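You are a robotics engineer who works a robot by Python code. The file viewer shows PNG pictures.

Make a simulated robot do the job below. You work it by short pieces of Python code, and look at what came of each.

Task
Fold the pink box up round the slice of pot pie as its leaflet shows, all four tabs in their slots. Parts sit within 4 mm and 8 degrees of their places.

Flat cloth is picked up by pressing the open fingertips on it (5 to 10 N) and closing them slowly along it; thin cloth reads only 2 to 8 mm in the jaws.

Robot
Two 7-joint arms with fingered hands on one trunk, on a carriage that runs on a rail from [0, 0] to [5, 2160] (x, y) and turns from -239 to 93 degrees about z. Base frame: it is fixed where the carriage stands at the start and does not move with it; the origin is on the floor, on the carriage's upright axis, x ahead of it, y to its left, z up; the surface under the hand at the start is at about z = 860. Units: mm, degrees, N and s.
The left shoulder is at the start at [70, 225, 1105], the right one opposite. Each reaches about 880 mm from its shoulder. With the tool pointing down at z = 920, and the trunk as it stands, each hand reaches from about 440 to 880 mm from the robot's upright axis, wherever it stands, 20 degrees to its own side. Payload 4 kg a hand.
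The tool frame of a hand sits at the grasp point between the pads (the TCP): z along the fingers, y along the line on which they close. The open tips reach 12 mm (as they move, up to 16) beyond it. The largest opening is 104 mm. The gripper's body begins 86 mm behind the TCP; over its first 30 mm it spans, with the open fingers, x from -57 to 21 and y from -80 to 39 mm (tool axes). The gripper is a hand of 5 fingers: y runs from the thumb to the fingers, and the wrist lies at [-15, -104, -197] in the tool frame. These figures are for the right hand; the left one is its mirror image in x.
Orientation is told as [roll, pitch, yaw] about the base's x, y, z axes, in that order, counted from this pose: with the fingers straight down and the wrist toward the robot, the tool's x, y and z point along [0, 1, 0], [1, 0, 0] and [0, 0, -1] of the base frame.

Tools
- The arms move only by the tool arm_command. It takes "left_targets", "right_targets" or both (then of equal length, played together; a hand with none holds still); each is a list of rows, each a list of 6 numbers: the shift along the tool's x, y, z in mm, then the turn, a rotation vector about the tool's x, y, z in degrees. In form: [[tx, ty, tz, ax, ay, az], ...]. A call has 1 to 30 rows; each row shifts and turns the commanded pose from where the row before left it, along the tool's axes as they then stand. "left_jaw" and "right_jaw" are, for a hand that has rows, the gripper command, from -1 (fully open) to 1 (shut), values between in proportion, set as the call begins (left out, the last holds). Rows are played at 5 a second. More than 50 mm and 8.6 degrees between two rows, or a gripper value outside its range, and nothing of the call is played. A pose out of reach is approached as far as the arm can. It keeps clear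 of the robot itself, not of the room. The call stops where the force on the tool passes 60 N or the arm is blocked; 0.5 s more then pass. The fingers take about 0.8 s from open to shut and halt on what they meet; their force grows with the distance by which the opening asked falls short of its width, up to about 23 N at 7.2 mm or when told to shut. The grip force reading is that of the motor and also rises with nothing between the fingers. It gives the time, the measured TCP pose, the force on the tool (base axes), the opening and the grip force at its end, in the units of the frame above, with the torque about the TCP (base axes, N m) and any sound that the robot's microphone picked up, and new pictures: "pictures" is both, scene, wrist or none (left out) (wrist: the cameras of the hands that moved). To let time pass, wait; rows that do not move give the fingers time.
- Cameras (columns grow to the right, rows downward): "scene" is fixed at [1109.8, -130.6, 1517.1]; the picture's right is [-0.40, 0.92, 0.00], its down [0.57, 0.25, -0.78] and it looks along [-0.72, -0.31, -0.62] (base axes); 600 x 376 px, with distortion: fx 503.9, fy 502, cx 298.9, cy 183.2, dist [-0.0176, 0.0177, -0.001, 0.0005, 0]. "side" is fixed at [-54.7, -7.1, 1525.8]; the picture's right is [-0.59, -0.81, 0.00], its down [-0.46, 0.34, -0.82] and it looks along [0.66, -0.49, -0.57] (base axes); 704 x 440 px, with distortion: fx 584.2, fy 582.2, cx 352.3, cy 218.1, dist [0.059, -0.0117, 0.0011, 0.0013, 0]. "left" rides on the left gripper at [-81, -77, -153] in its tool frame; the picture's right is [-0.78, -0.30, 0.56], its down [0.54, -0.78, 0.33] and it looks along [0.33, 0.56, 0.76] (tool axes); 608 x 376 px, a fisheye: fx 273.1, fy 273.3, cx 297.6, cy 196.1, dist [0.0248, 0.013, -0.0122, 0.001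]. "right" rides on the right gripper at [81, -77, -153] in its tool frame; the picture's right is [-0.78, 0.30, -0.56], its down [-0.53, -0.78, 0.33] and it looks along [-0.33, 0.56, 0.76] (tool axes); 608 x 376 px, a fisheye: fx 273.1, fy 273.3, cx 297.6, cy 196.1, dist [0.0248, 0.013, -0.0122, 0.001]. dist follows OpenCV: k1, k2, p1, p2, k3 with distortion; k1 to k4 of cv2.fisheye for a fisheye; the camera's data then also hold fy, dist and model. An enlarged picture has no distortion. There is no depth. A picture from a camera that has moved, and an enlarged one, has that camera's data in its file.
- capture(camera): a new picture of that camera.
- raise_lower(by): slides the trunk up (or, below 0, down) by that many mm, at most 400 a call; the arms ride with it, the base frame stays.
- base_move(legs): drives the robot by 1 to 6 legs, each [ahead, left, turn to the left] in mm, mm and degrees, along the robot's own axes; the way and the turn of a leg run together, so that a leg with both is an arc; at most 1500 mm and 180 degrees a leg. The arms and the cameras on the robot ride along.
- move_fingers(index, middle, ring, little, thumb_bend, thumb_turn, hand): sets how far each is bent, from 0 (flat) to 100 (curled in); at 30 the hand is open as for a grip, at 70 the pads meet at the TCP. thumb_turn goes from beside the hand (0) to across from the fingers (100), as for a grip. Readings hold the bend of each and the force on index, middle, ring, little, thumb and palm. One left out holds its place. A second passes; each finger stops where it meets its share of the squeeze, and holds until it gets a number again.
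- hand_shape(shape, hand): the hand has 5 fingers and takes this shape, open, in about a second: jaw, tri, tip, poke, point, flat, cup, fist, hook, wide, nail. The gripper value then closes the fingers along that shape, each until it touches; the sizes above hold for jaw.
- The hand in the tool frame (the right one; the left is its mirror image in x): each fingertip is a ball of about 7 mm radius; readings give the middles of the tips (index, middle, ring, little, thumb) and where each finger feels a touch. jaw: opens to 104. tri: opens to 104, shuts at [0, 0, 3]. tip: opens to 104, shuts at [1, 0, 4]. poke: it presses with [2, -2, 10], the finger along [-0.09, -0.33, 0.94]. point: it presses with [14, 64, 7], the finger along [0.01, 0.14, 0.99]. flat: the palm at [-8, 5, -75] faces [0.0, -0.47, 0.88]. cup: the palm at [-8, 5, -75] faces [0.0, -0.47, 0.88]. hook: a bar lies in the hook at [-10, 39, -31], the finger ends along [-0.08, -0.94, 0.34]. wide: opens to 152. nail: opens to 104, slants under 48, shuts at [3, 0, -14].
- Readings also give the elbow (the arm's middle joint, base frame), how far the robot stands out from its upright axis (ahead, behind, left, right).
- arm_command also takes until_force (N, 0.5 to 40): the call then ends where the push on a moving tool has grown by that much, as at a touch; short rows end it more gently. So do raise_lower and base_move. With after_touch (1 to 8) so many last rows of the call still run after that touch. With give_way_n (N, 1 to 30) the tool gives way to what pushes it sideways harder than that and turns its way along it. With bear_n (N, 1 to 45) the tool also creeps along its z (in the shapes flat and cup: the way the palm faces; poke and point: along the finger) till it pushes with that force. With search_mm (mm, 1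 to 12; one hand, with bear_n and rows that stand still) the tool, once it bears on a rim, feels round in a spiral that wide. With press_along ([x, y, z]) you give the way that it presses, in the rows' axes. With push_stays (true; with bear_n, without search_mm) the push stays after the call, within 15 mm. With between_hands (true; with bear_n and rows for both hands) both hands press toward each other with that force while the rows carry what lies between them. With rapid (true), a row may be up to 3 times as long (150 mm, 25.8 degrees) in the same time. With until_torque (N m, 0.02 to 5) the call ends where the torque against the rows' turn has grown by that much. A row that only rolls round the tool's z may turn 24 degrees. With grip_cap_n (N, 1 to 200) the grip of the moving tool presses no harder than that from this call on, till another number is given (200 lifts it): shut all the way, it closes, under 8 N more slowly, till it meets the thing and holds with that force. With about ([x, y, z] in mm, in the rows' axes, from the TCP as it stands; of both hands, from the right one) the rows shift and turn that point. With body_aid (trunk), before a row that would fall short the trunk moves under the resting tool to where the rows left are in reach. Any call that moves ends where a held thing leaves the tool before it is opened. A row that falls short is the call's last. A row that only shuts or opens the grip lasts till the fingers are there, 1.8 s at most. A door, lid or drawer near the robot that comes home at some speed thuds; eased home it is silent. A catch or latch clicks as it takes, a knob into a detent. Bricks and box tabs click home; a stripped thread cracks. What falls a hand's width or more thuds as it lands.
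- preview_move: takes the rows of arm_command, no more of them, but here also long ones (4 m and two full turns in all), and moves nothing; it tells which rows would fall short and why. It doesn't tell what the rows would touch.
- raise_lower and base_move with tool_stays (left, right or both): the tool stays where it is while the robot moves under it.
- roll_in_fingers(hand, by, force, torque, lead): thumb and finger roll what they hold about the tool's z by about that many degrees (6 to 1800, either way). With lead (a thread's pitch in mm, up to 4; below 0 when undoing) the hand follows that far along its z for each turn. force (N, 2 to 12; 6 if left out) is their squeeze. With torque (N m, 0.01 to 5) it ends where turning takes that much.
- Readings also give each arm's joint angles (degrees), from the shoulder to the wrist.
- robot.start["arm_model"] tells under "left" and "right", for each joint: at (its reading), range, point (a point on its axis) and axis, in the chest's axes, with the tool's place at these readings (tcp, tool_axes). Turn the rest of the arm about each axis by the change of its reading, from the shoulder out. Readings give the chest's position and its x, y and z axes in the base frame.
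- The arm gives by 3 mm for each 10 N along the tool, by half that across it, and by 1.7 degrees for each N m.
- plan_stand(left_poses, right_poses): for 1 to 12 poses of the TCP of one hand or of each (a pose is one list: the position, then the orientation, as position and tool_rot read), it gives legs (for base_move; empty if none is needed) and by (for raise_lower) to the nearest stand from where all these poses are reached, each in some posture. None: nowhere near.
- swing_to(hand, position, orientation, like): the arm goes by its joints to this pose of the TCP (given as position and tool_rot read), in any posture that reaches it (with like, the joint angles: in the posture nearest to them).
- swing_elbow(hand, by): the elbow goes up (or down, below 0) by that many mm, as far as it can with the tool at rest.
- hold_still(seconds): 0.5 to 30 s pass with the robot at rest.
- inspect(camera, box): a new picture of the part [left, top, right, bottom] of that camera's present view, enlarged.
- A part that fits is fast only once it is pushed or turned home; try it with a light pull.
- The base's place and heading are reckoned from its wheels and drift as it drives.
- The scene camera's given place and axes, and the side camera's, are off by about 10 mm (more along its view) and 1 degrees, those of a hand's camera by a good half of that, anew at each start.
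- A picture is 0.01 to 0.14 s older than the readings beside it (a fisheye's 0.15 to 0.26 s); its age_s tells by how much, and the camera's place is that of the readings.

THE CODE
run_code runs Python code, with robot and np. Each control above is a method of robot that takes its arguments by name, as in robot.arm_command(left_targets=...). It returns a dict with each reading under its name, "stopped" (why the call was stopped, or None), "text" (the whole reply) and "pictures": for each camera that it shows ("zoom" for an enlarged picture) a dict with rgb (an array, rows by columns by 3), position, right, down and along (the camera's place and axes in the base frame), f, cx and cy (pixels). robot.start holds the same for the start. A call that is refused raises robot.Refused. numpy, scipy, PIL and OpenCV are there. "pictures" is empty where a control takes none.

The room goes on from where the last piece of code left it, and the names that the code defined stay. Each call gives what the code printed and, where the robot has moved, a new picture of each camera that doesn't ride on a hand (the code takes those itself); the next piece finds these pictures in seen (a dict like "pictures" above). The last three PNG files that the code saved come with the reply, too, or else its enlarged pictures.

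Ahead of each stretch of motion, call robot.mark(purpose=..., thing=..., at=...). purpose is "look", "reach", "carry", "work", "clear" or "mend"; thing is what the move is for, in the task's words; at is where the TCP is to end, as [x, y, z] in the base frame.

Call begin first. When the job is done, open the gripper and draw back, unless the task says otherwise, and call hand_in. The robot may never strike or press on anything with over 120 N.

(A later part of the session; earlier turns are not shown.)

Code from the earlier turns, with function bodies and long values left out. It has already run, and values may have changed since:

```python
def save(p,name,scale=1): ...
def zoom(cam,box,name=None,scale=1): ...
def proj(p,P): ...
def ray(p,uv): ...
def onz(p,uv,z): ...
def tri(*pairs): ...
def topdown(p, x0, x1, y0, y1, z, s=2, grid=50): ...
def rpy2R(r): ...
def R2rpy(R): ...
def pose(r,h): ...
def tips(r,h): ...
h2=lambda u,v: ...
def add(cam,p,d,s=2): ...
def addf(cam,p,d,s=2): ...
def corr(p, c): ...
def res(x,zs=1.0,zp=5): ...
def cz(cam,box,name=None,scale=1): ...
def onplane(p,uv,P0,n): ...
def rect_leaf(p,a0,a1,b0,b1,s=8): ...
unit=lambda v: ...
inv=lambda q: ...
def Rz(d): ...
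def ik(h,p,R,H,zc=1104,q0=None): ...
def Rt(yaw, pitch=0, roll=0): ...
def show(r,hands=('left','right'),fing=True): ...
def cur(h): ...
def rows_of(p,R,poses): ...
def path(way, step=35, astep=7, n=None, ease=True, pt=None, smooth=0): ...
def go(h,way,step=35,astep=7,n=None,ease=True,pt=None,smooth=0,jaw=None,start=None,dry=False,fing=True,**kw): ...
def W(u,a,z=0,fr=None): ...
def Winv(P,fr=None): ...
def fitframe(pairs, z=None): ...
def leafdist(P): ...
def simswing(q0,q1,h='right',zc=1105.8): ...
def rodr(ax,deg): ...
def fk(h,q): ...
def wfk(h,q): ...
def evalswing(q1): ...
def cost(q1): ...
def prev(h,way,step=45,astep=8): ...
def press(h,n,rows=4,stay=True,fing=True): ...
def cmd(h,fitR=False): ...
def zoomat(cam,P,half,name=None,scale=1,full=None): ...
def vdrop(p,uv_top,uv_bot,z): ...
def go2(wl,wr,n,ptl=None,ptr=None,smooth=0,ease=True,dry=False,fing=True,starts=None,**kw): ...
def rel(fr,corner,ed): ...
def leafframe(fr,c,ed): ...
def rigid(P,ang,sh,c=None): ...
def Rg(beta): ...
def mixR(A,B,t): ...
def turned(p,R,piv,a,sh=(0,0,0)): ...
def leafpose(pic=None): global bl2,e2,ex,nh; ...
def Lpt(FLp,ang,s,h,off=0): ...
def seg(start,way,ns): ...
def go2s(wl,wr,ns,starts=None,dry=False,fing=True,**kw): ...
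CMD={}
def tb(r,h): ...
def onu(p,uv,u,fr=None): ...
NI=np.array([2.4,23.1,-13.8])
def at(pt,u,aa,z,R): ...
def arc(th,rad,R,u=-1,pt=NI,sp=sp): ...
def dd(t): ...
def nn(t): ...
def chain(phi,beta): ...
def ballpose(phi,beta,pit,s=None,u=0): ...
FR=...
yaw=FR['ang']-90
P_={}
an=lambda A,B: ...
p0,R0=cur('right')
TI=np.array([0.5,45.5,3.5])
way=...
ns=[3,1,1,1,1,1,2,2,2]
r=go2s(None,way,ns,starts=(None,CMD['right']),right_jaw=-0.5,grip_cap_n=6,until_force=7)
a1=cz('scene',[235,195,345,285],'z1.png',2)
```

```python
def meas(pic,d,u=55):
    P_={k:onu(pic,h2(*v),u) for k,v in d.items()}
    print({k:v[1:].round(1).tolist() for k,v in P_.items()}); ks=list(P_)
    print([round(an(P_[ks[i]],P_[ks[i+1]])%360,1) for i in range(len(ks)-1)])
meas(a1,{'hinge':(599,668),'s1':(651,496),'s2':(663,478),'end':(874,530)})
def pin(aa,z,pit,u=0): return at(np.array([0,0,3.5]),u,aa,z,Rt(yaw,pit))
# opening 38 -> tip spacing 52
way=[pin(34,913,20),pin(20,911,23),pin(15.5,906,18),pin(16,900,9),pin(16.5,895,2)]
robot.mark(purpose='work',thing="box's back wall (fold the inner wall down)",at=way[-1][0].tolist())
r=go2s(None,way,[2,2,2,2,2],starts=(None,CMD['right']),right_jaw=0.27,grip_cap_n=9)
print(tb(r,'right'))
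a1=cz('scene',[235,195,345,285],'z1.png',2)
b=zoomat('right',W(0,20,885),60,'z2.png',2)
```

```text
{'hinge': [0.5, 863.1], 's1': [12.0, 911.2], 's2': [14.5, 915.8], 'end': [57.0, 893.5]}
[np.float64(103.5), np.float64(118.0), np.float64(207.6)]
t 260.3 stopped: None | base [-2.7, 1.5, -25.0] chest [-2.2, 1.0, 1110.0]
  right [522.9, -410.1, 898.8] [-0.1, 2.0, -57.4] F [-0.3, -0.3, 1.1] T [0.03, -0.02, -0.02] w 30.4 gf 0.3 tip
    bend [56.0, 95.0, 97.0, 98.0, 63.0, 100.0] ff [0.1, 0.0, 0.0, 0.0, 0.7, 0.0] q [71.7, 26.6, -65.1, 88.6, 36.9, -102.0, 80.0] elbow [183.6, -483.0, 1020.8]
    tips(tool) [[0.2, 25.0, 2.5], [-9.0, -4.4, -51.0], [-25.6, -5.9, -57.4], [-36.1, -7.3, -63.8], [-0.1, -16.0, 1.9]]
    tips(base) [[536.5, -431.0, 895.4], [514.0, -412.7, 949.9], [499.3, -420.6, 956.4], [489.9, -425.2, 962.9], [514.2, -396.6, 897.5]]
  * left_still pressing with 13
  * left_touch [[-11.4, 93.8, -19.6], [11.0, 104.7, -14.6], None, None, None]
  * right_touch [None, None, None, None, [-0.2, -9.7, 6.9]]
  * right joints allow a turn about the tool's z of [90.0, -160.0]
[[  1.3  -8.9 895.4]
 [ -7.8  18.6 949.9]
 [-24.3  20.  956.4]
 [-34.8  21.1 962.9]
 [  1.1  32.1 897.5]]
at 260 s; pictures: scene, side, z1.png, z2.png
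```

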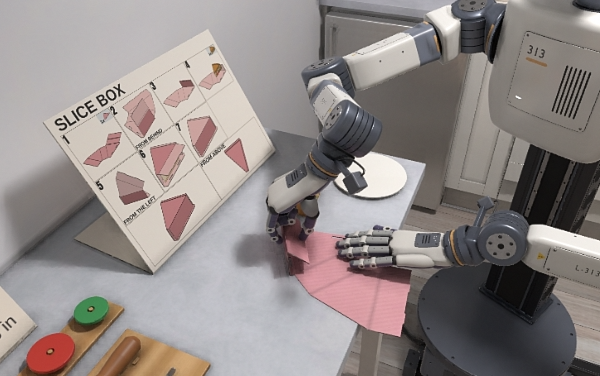

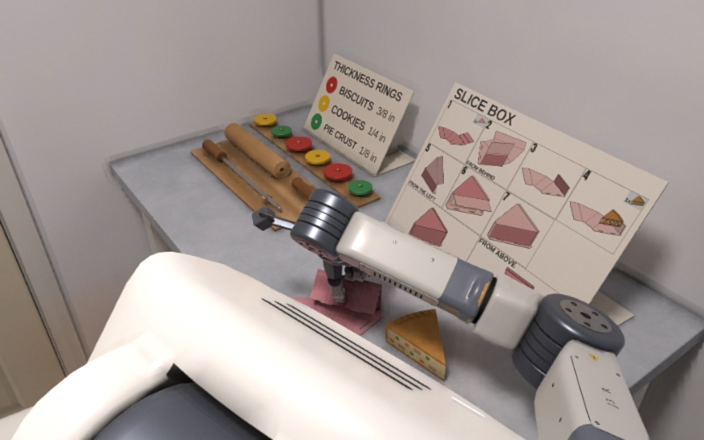

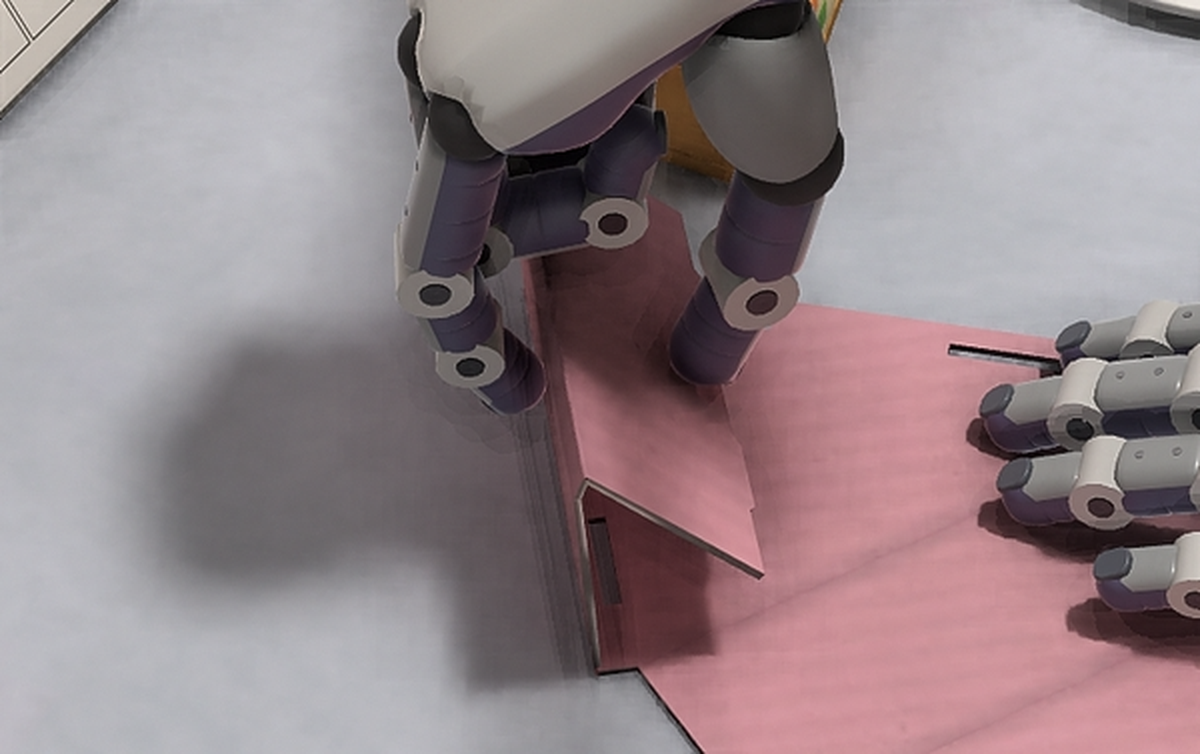

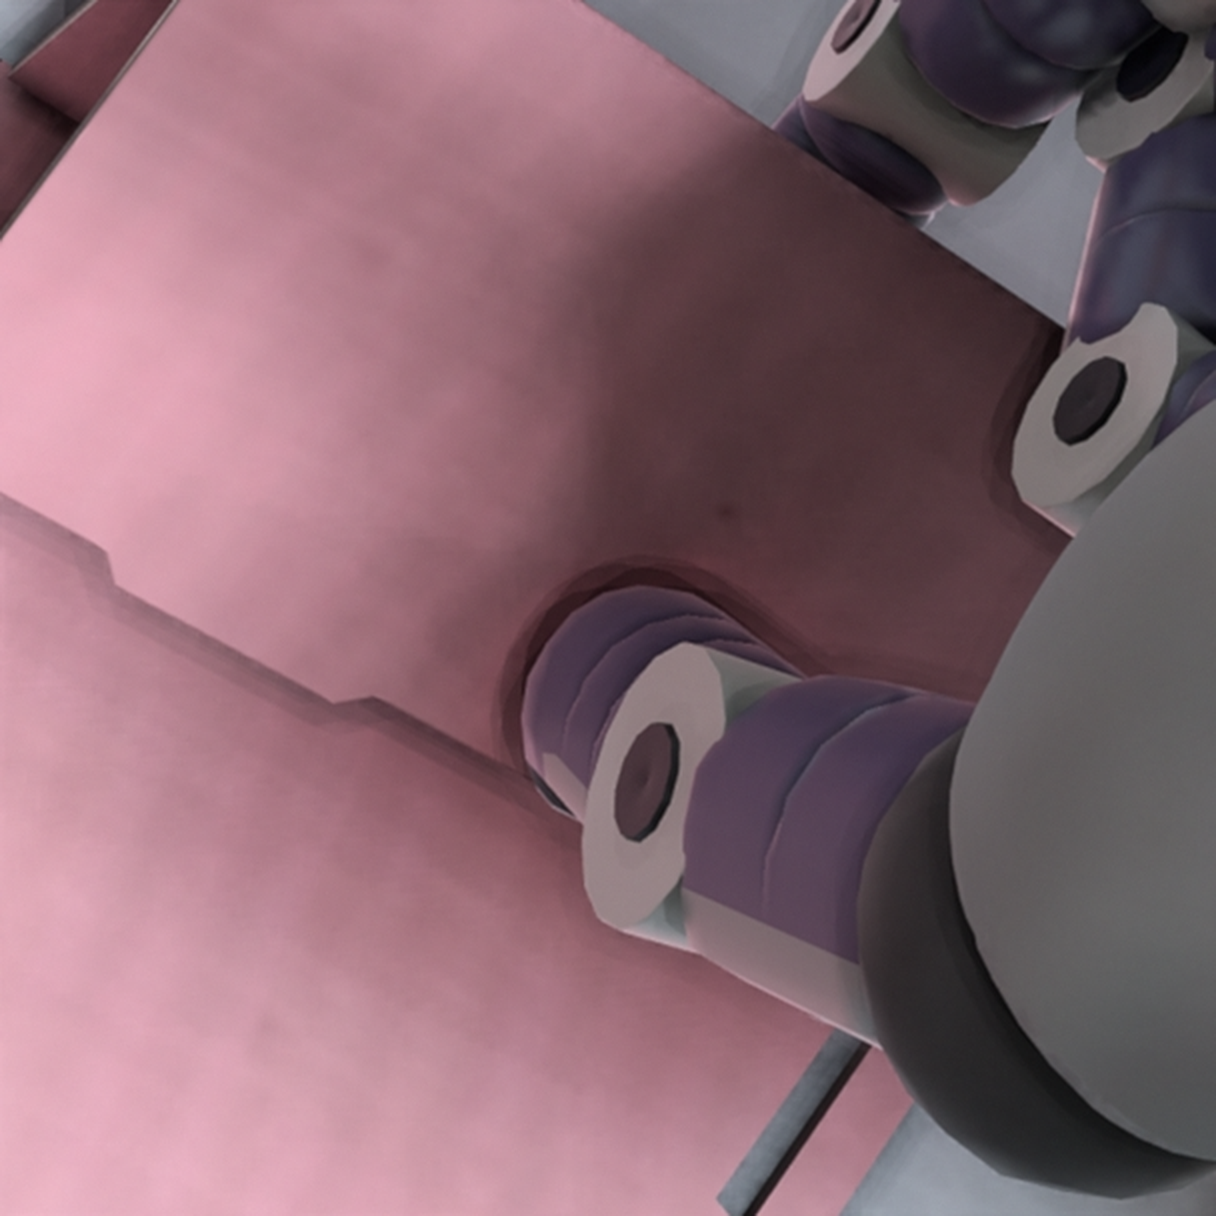

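```python
meas(a1,{'hinge':(599,668),'s1':(579,499),'s2':(586,482),'end':(762,574)})
way=[pin(9,892,0),pin(5,890,-1),pin(4,889,-1)]
robot.mark(purpose='work',thing="box's back wall (tabs into their slots)",at=way[-1][0].tolist())
r=go2s(None,way,[2,2,2],starts=(None,CMD['right']),right_jaw=1,grip_cap_n=6)
print(tb(r,'right'))
a1=cz('scene',[245,205,345,285],'z1.png',2)
b=zoomat('right',W(10,10,880),60,'z2.png',2)
```

```text
{'hinge': [0.5, 863.1], 's1': [-2.3, 912.8], 's2': [-0.8, 917.3], 'end': [34.2, 884.8]}
[np.float64(86.8), np.float64(108.5), np.float64(222.9)]
t 262.2 stopped: None | base [-2.7, 1.5, -25.0] chest [-2.2, 1.3, 1110.0]
  right [529.2, -420.3, 893.6] [-0.1, -0.9, -57.5] F [0.0, -0.4, 1.9] T [0.02, 0.01, -0.02] w 21.8 gf 5.8 tip
    bend [62.0, 100.0, 100.0, 100.0, 65.0, 100.0] ff [2.0, 0.0, 0.1, 0.2, 2.1, 0.0] q [71.3, 26.8, -66.3, 88.1, 34.0, -100.0, 80.1] elbow [182.2, -484.5, 1019.6]
    tips(tool) [[-0.1, 18.1, 3.0], [-9.5, -3.4, -59.0], [-26.3, -4.9, -66.6], [-36.9, -6.9, -69.8], [0.3, -8.2, 0.8]]
    tips(base) [[538.9, -435.7, 890.9], [518.9, -421.7, 952.6], [503.9, -429.4, 960.2], [493.9, -433.3, 963.3], [525.1, -413.2, 892.7]]
  * left_still pressing with 13
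  * left_touch [[-11.8, 95.2, -18.6], [9.2, 105.4, -15.3], [33.4, 96.2, -18.9], None, None]
  * right_touch [[-1.0, 12.7, 0.9], None, None, None, [-0.4, -2.9, 5.4]]
  * right joints allow a turn about the tool's z of [90.0, -160.0]
[[  0.8 -14.1 890.9]
 [ -8.4   8.4 952.6]
 [-25.2  10.1 960.2]
 [-35.8  12.2 963.3]
 [  1.3  12.2 892.7]]
at 262 s; pictures: scene, side, z1.png, z2.png
```

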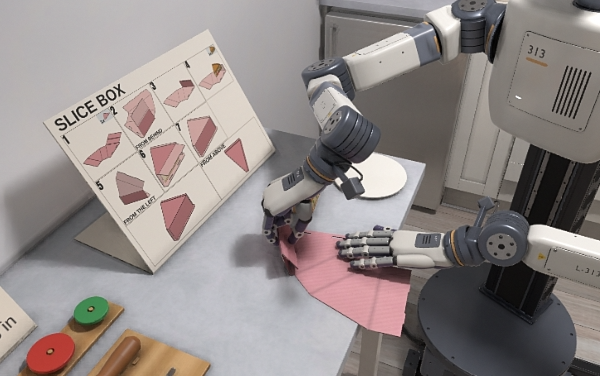

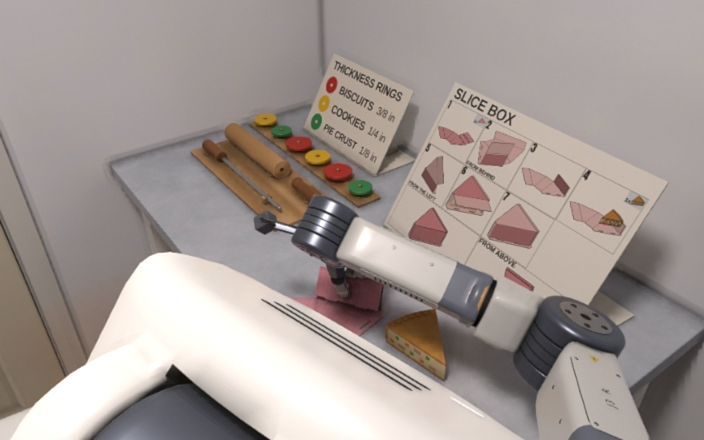

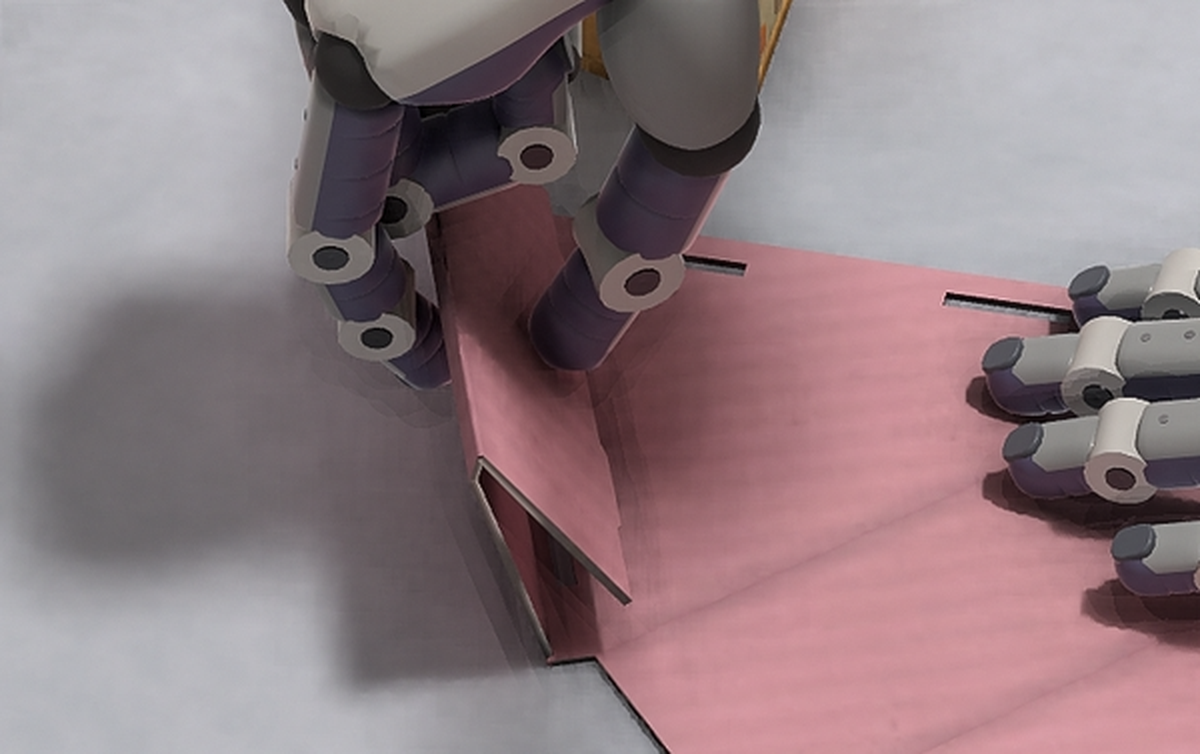

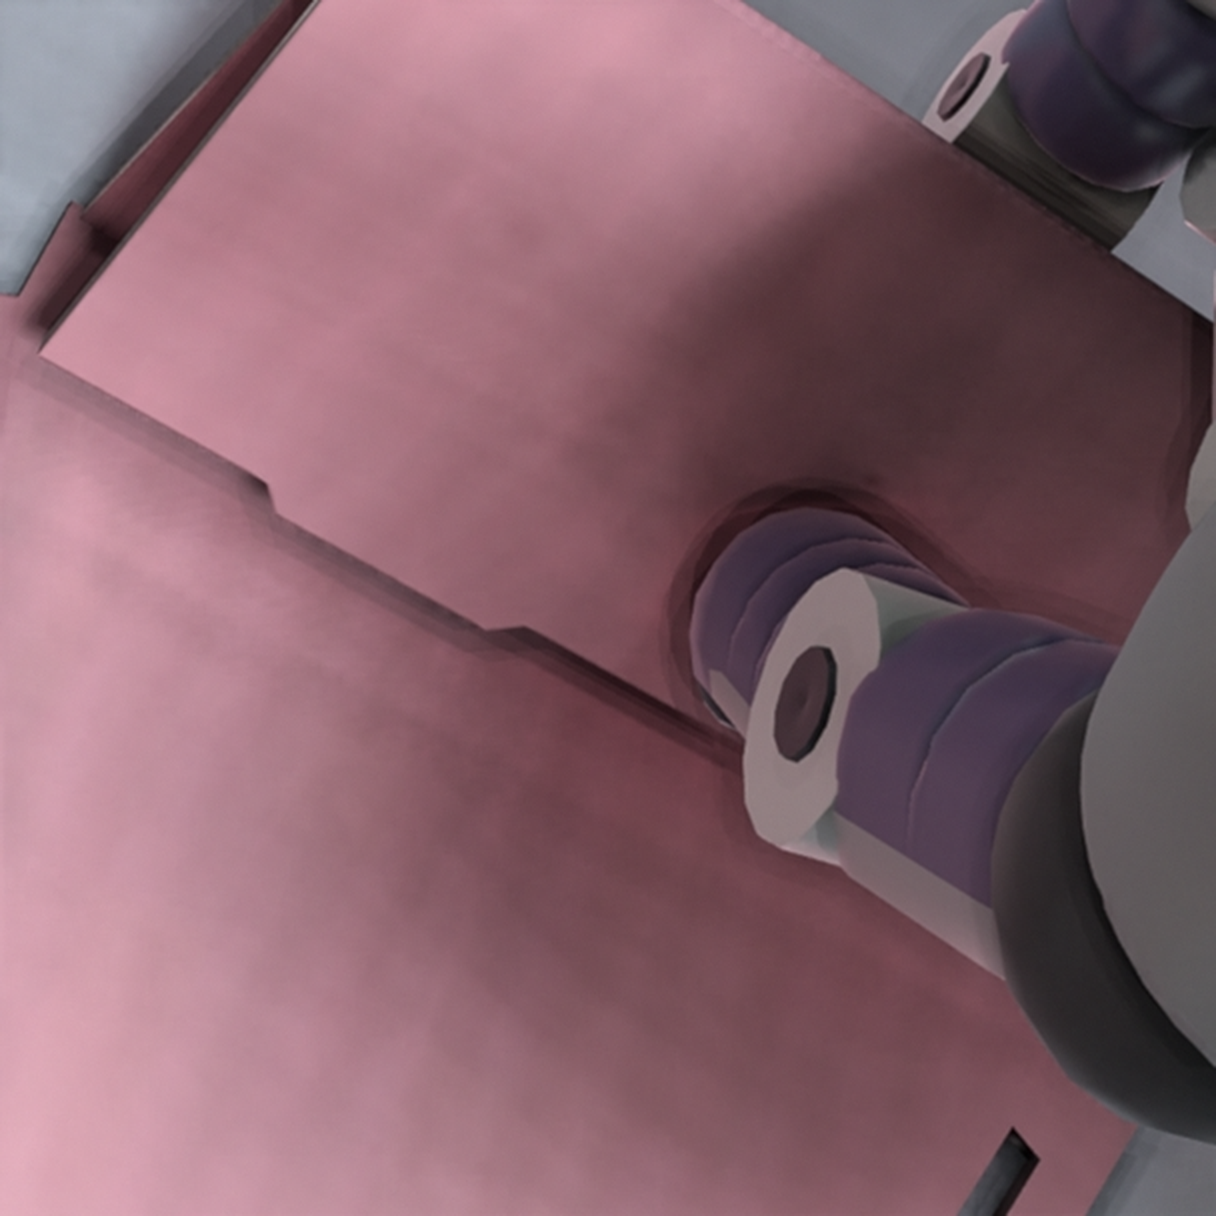

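```python
meas(a1,{'hinge':(550,657),'s1':(476,479),'s2':(482,460),'end':(629,600)})
p0,R0=cur('right')
for nme,uv,u in (('mPIP',(393,209),0),('mDIP',(538,157),0)):
    q=onu(a1,h2(*uv),u); print(nme,q.round(1),'tool',(R0.T@(W(*q)-p0)).round(1))
way=[pin(9.5,887,1),pin(9.5,874,2)]
robot.mark(purpose='work',thing="box's back wall (press the spine down)",at=way[-1][0].tolist())
r=go2s(None,way,[2,5],starts=(None,CMD['right']),until_force=10)
print(tb(r,'right'))
a1=cz('scene',[255,215,325,285],'z1.png',2)
b=zoomat('right',W(20,10,880),50,'z2.png',2)
```

```text
{'hinge': [0.2, 863.2], 's1': [-11.7, 911.5], 's2': [-10.5, 916.1], 'end': [14.8, 875.7]}
[np.float64(76.2), np.float64(104.9), np.float64(237.9)]
mPIP [  0.  -19.2 926.3] tool [ -0.9  23.8 -32.3]
mDIP [  0.    7.6 934.9] tool [ -1.   -2.9 -41.3]
t 264.1 stopped: None | base [-2.7, 1.5, -25.0] chest [-2.6, 1.5, 1110.0]
  right [526.5, -416.2, 881.5] [0.0, 2.0, -57.6] F [-0.6, 0.2, 5.1] T [-0.05, 0.02, -0.03] w 16.1 gf 6.0 tip
    bend [66.0, 100.0, 100.0, 100.0, 66.0, 100.0] ff [2.2, 3.0, 0.1, 0.0, 1.8, 0.0] q [70.1, 26.4, -65.5, 87.1, 35.5, -99.8, 79.8] elbow [181.5, -484.1, 1010.5]
    tips(tool) [[0.9, 14.3, 3.0], [-8.7, -2.7, -60.0], [-26.3, -4.9, -66.6], [-36.9, -6.9, -69.8], [1.4, -4.9, 1.1]]
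    tips(base) [[534.9, -427.7, 878.0], [518.8, -420.4, 941.6], [502.9, -428.1, 948.2], [493.0, -432.2, 951.5], [525.0, -411.3, 880.6]]
  * left_still pressing with 13
  * left_touch [[-12.2, 93.5, -19.6], [10.7, 105.5, -16.4], None, None, None]
  * right_touch [[1.6, 8.4, 3.0], [-8.5, -2.1, -32.0], None, None, [0.5, 1.4, -0.3]]
  * right joints allow a turn about the tool's z of [90.0, -150.0]
[[  1.7  -5.3 878. ]
 [ -7.8   9.6 941.6]
 [-25.4  11.6 948.2]
 [-36.   13.6 951.5]
 [  2.3  13.9 880.6]]
at 264 s; pictures: scene, side, z1.png, z2.png
```

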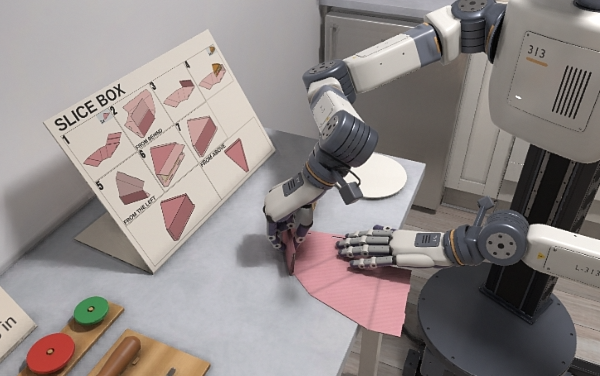

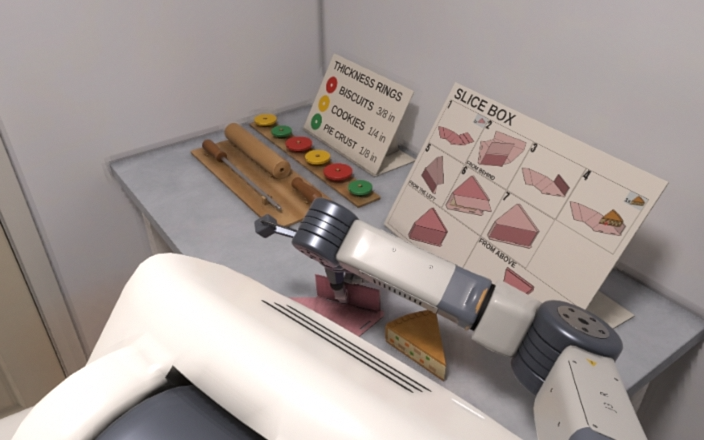

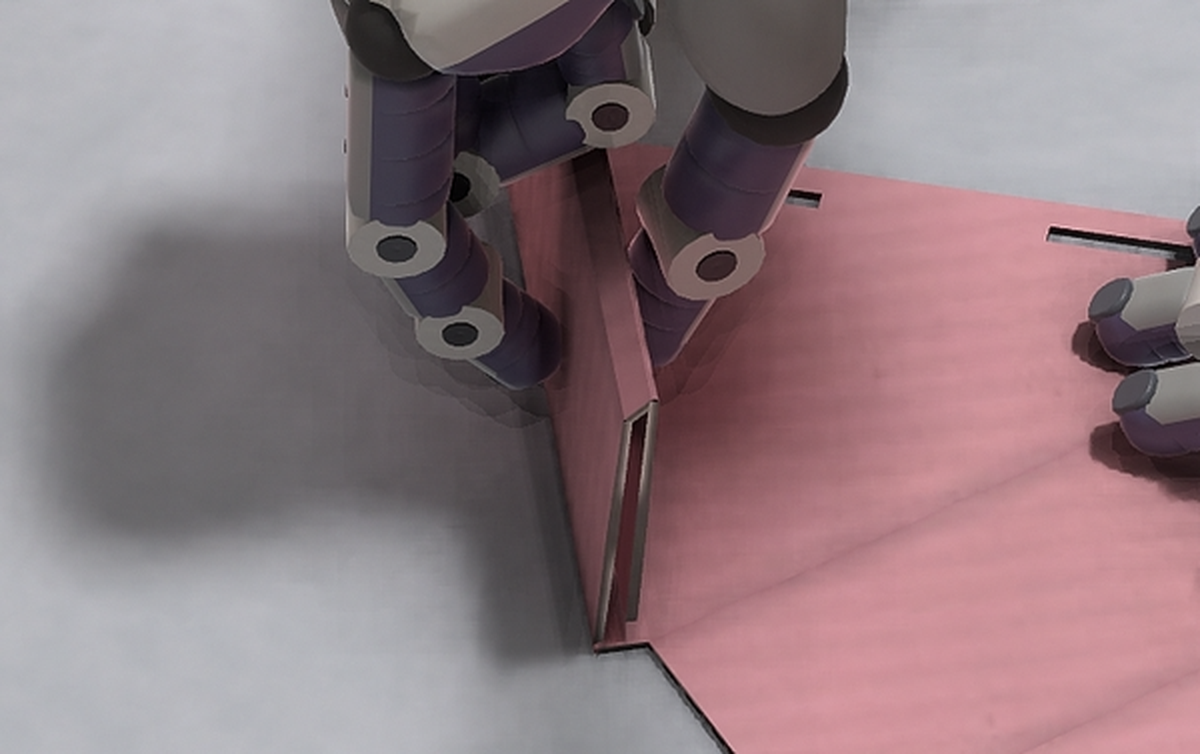

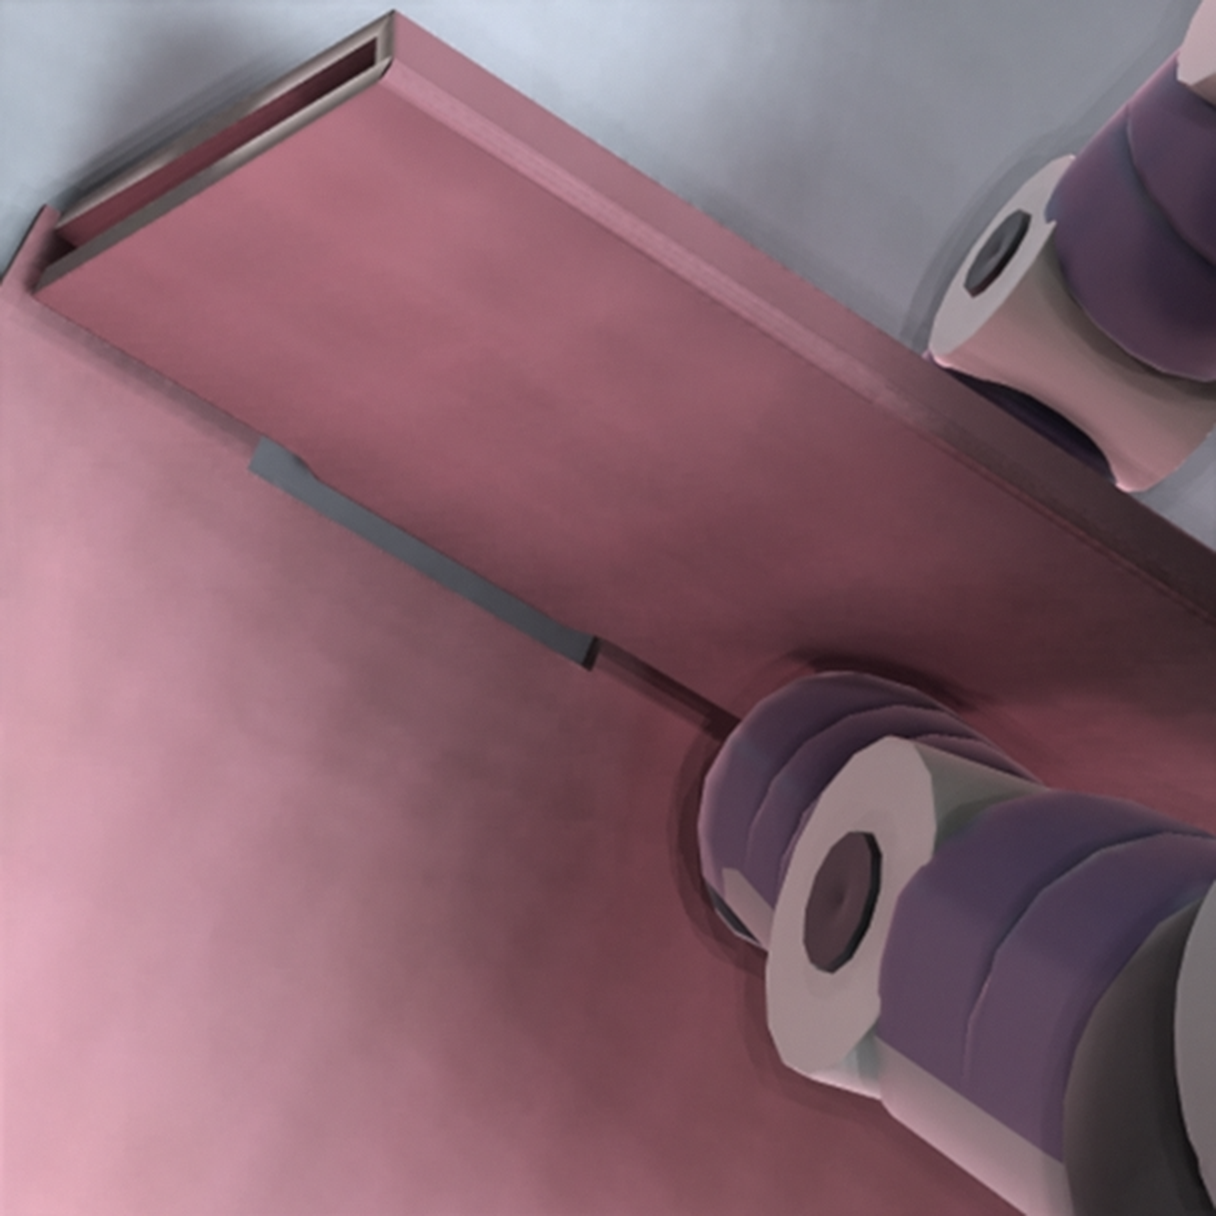

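```python
meas(a1,{'hinge':(600,644),'s1':(628,423),'s2':(653,405),'end':(632,620)})
print('base corner',Winv(onz(a1,h2(594,648),863)),Winv(onz(a1,h2(649,643),863)))
print('hand cam: base corner',Winv(onz(b,h2(45,206),863)),'slot',Winv(onz(b,h2(249,466),863)),Winv(onz(b,h2(583,665),863)))
meas(b,{'hinge':(55,222),'s1':(385,28),'s2':(384,66),'end':(42,282)})
c=cz('scene',[278,258,308,282],'z3.png',2)
```

```text
{'hinge': [0.7, 862.9], 's1': [6.2, 912.1], 's2': [10.1, 915.3], 'end': [5.9, 867.6]}
[np.float64(96.4), np.float64(140.4), np.float64(275.1)]
base corner [ 55.74  -0.37 863.  ] [ 56.16   8.38 863.  ]
hand cam: base corner [ 54.68   0.85 863.  ] slot [ 37.41   8.04 863.  ] [ 13.69   8.12 863.  ]
{'hinge': [4.8, 870.6], 's1': [11.2, 918.2], 's2': [14.3, 921.1], 'end': [10.5, 876.2]}
[np.float64(97.7), np.float64(138.0), np.float64(274.9)]
at 264 s; pictures: z3.png
```

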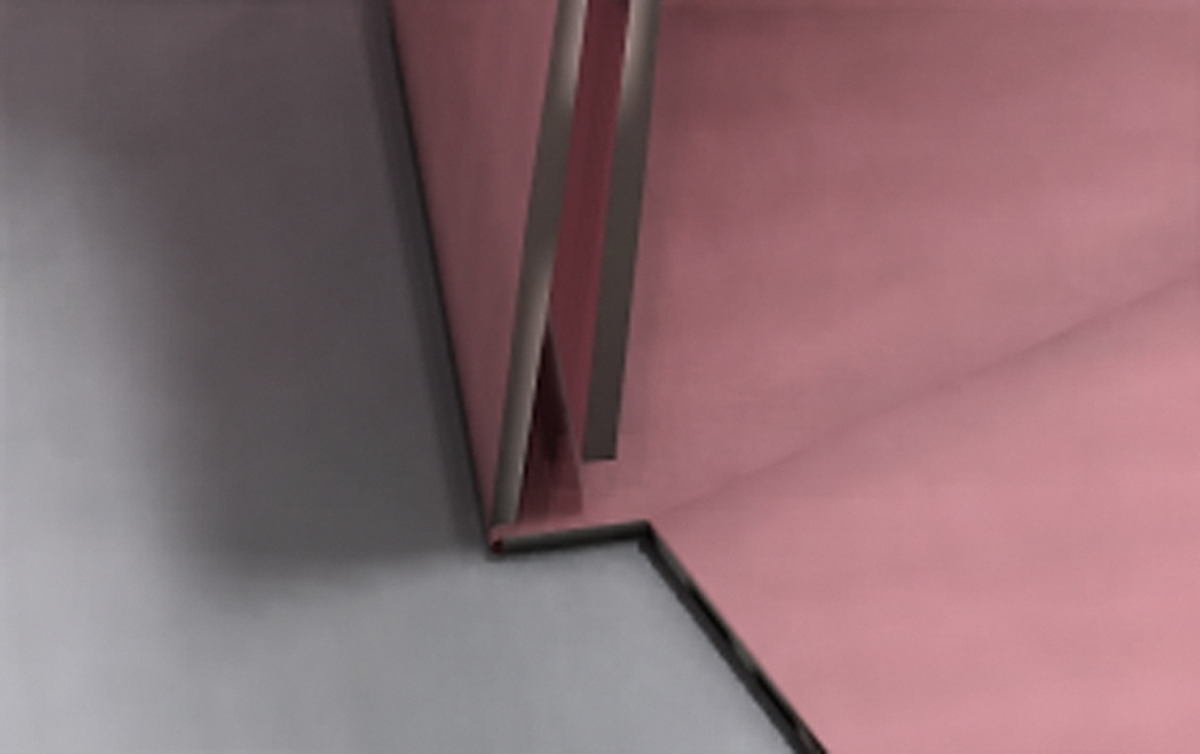

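```python
way=[pin(8,866,1)]
robot.mark(purpose='work',thing="box's back wall (press the tabs home)",at=way[-1][0].tolist())
r=go2s(None,way,[4],starts=(None,CMD['right']),until_force=14)
print(tb(r,'right'))
a1=cz('scene',[255,215,325,285],'z1.png',2)
b=zoomat('right',W(20,10,880),50,'z2.png',2)
```

```text
t 265.5 stopped: None | base [-2.7, 1.5, -25.0] chest [-2.7, 1.5, 1110.0]
  right [527.1, -416.5, 872.1] [-0.1, 1.3, -57.3] F [0.0, 0.0, 5.1] T [-0.04, 0.01, 0.02] w 15.7 gf 6.1 tip
    bend [67.0, 100.0, 100.0, 100.0, 67.0, 100.0] ff [1.7, 2.4, 0.0, 0.0, 3.3, 0.0] q [69.2, 26.6, -65.9, 87.2, 34.4, -98.7, 80.2] elbow [179.4, -479.7, 1006.1]
    tips(tool) [[1.2, 12.6, 1.3], [-9.3, -2.1, -60.1], [-26.3, -4.9, -66.6], [-36.9, -6.9, -69.8], [1.4, -4.9, 1.1]]
    tips(base) [[534.9, -426.4, 870.5], [519.0, -420.8, 932.2], [503.2, -427.8, 938.8], [493.3, -431.9, 942.1], [525.6, -411.6, 871.1]]
  * left_still pressing with 13
  * left_touch [[-11.7, 94.0, -19.1], [11.4, 104.6, -14.9], [33.3, 94.8, -18.0], None, None]
  * right_touch [[0.4, 8.0, 3.8], [-9.2, -7.5, -35.8], None, None, [3.0, -3.4, 3.2]]
  * right joints allow a turn about the tool's z of [90.0, -150.0]
[[  2.4  -4.2 870.5]
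 [ -8.    9.1 932.2]
 [-25.   11.7 938.8]
 [-35.6  13.7 942.1]
 [  2.6  13.3 871.1]]
at 266 s; pictures: scene, side, z1.png, z2.png
```

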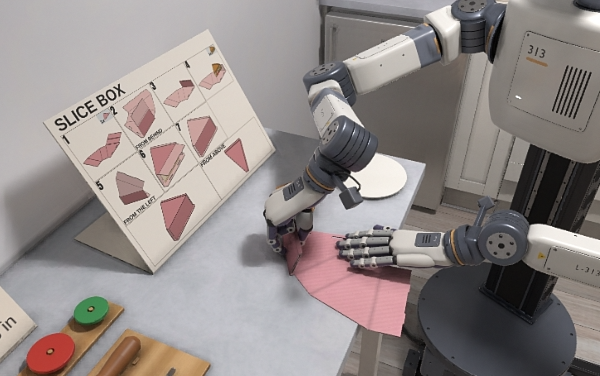

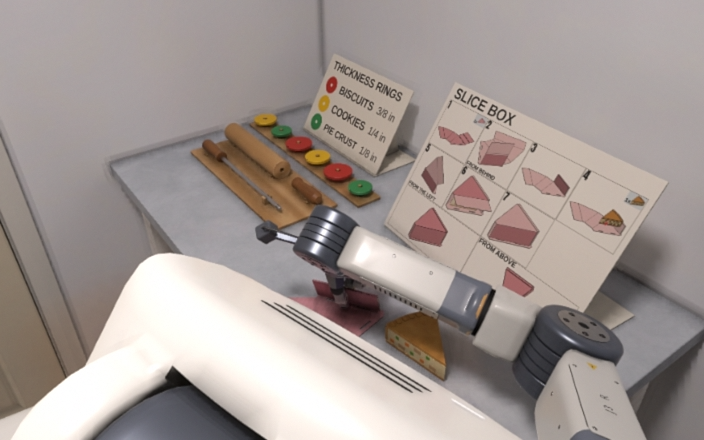

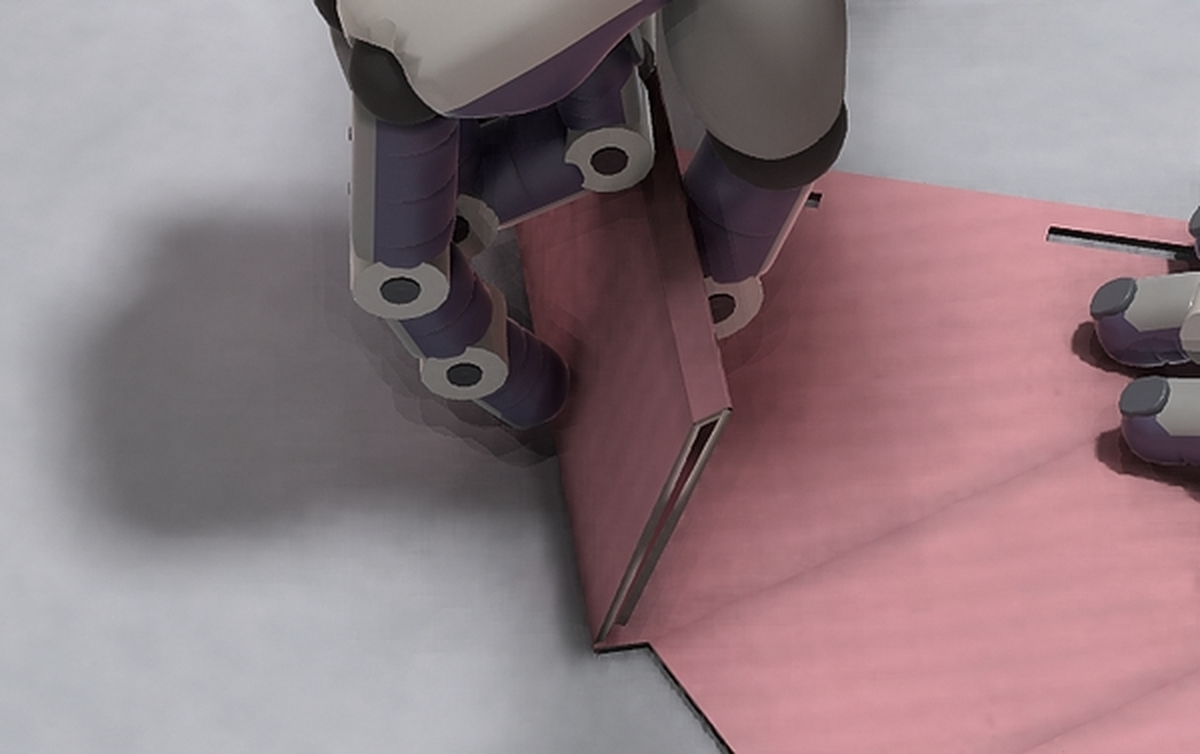

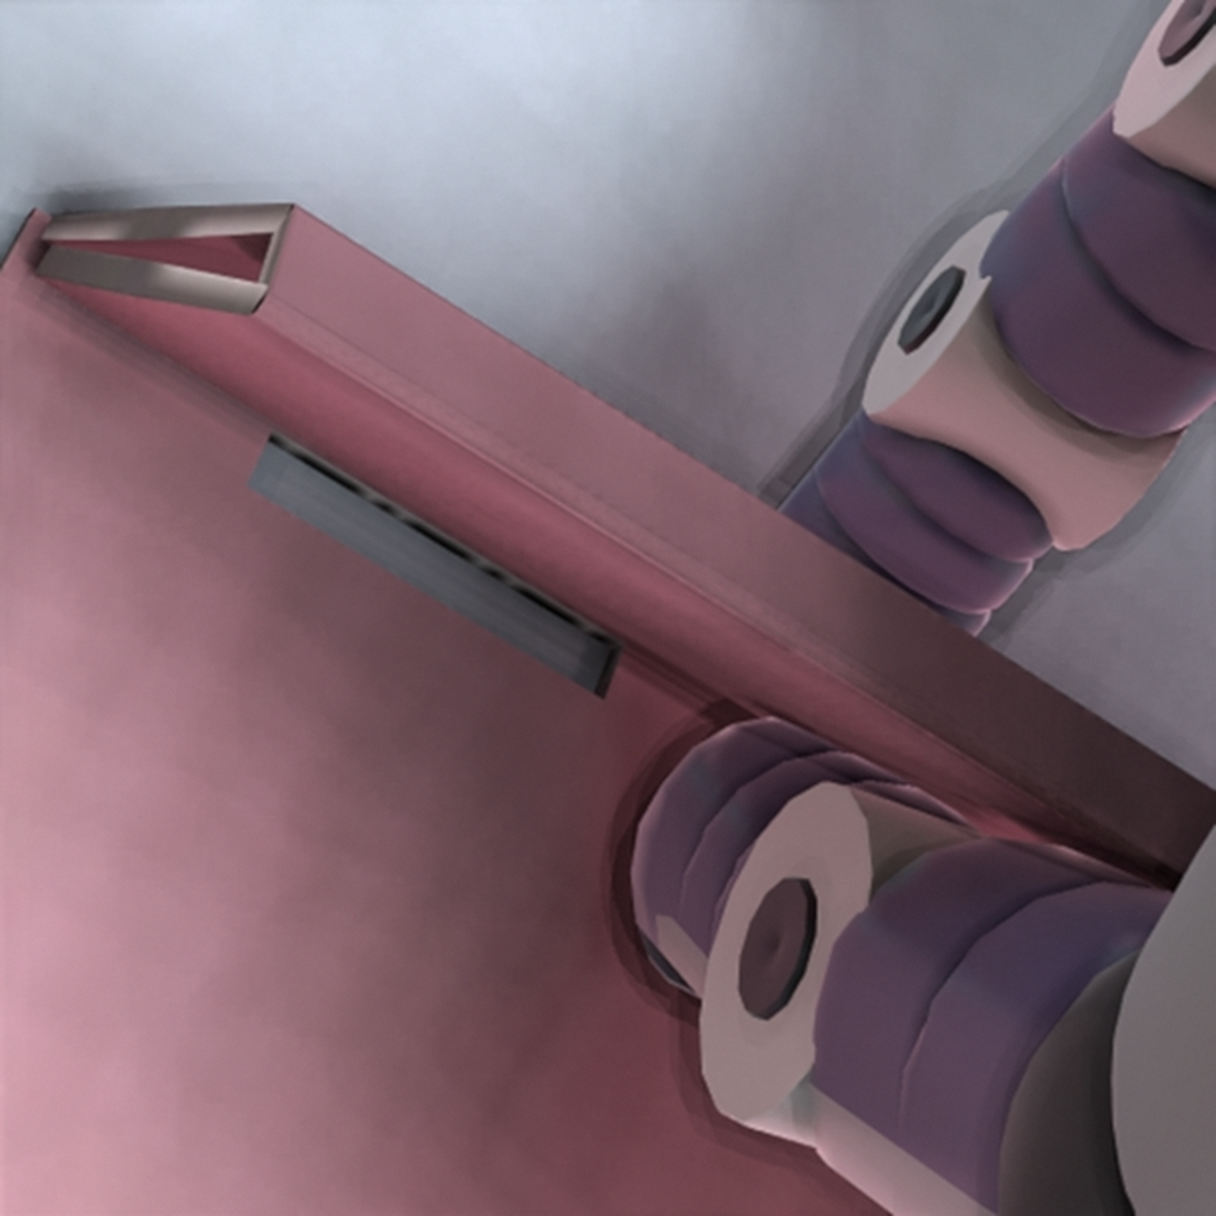

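```python
way=[pin(8,880,-1),pin(5.5,888,-8),pin(4.5,888,-15)]
robot.mark(purpose='mend',thing="box's back wall (set it upright under the middle finger)",at=way[-1][0].tolist())
r=go2s(None,way,[2,2,2],starts=(None,CMD['right']),right_jaw=0.8,grip_cap_n=14)
print(tb(r,'right'))
a1=cz('scene',[255,215,325,285],'z1.png',2)
b=zoomat('right',W(20,10,880),50,'z2.png',2)
```

```text
t 267.3 stopped: None | base [-2.7, 1.5, -25.0] chest [-2.4, 1.2, 1109.9]
  right [528.6, -418.5, 893.0] [-0.1, -15.0, -57.6] F [0.1, -1.0, 1.2] T [-0.02, 0.02, -0.02] w 10.9 gf 3.7 tip
    bend [65.0, 100.0, 100.0, 100.0, 72.0, 100.0] ff [1.7, 0.0, 0.1, 0.1, 1.8, 0.0] q [70.2, 27.5, -72.7, 95.2, 20.4, -100.8, 86.7] elbow [176.1, -484.4, 1010.1]
    tips(tool) [[1.7, 14.2, 2.8], [-7.2, -3.3, -57.2], [-25.2, -4.9, -63.3], [-36.3, -6.8, -69.6], [0.0, -5.2, 2.3]]
    tips(base) [[537.8, -429.8, 894.0], [513.0, -407.1, 947.4], [496.1, -414.1, 952.9], [484.9, -417.1, 958.5], [526.2, -414.8, 889.4]]
  * left_still pressing with 13
  * left_touch [[-12.0, 94.1, -19.1], [11.3, 103.9, -15.2], None, None, None]
  * right_touch [[0.9, 9.7, 2.7], None, None, None, [-0.7, 1.3, 5.2]]
  * right joints allow a turn about the tool's z of [100.0, -230.0]
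[[  3.   -8.6 894. ]
 [ -5.6  23.9 947.4]
 [-23.6  27.1 952.9]
 [-34.6  30.7 958.5]
 [  1.4  10.3 889.4]]
at 267 s; pictures: scene, side, z1.png, z2.png
```

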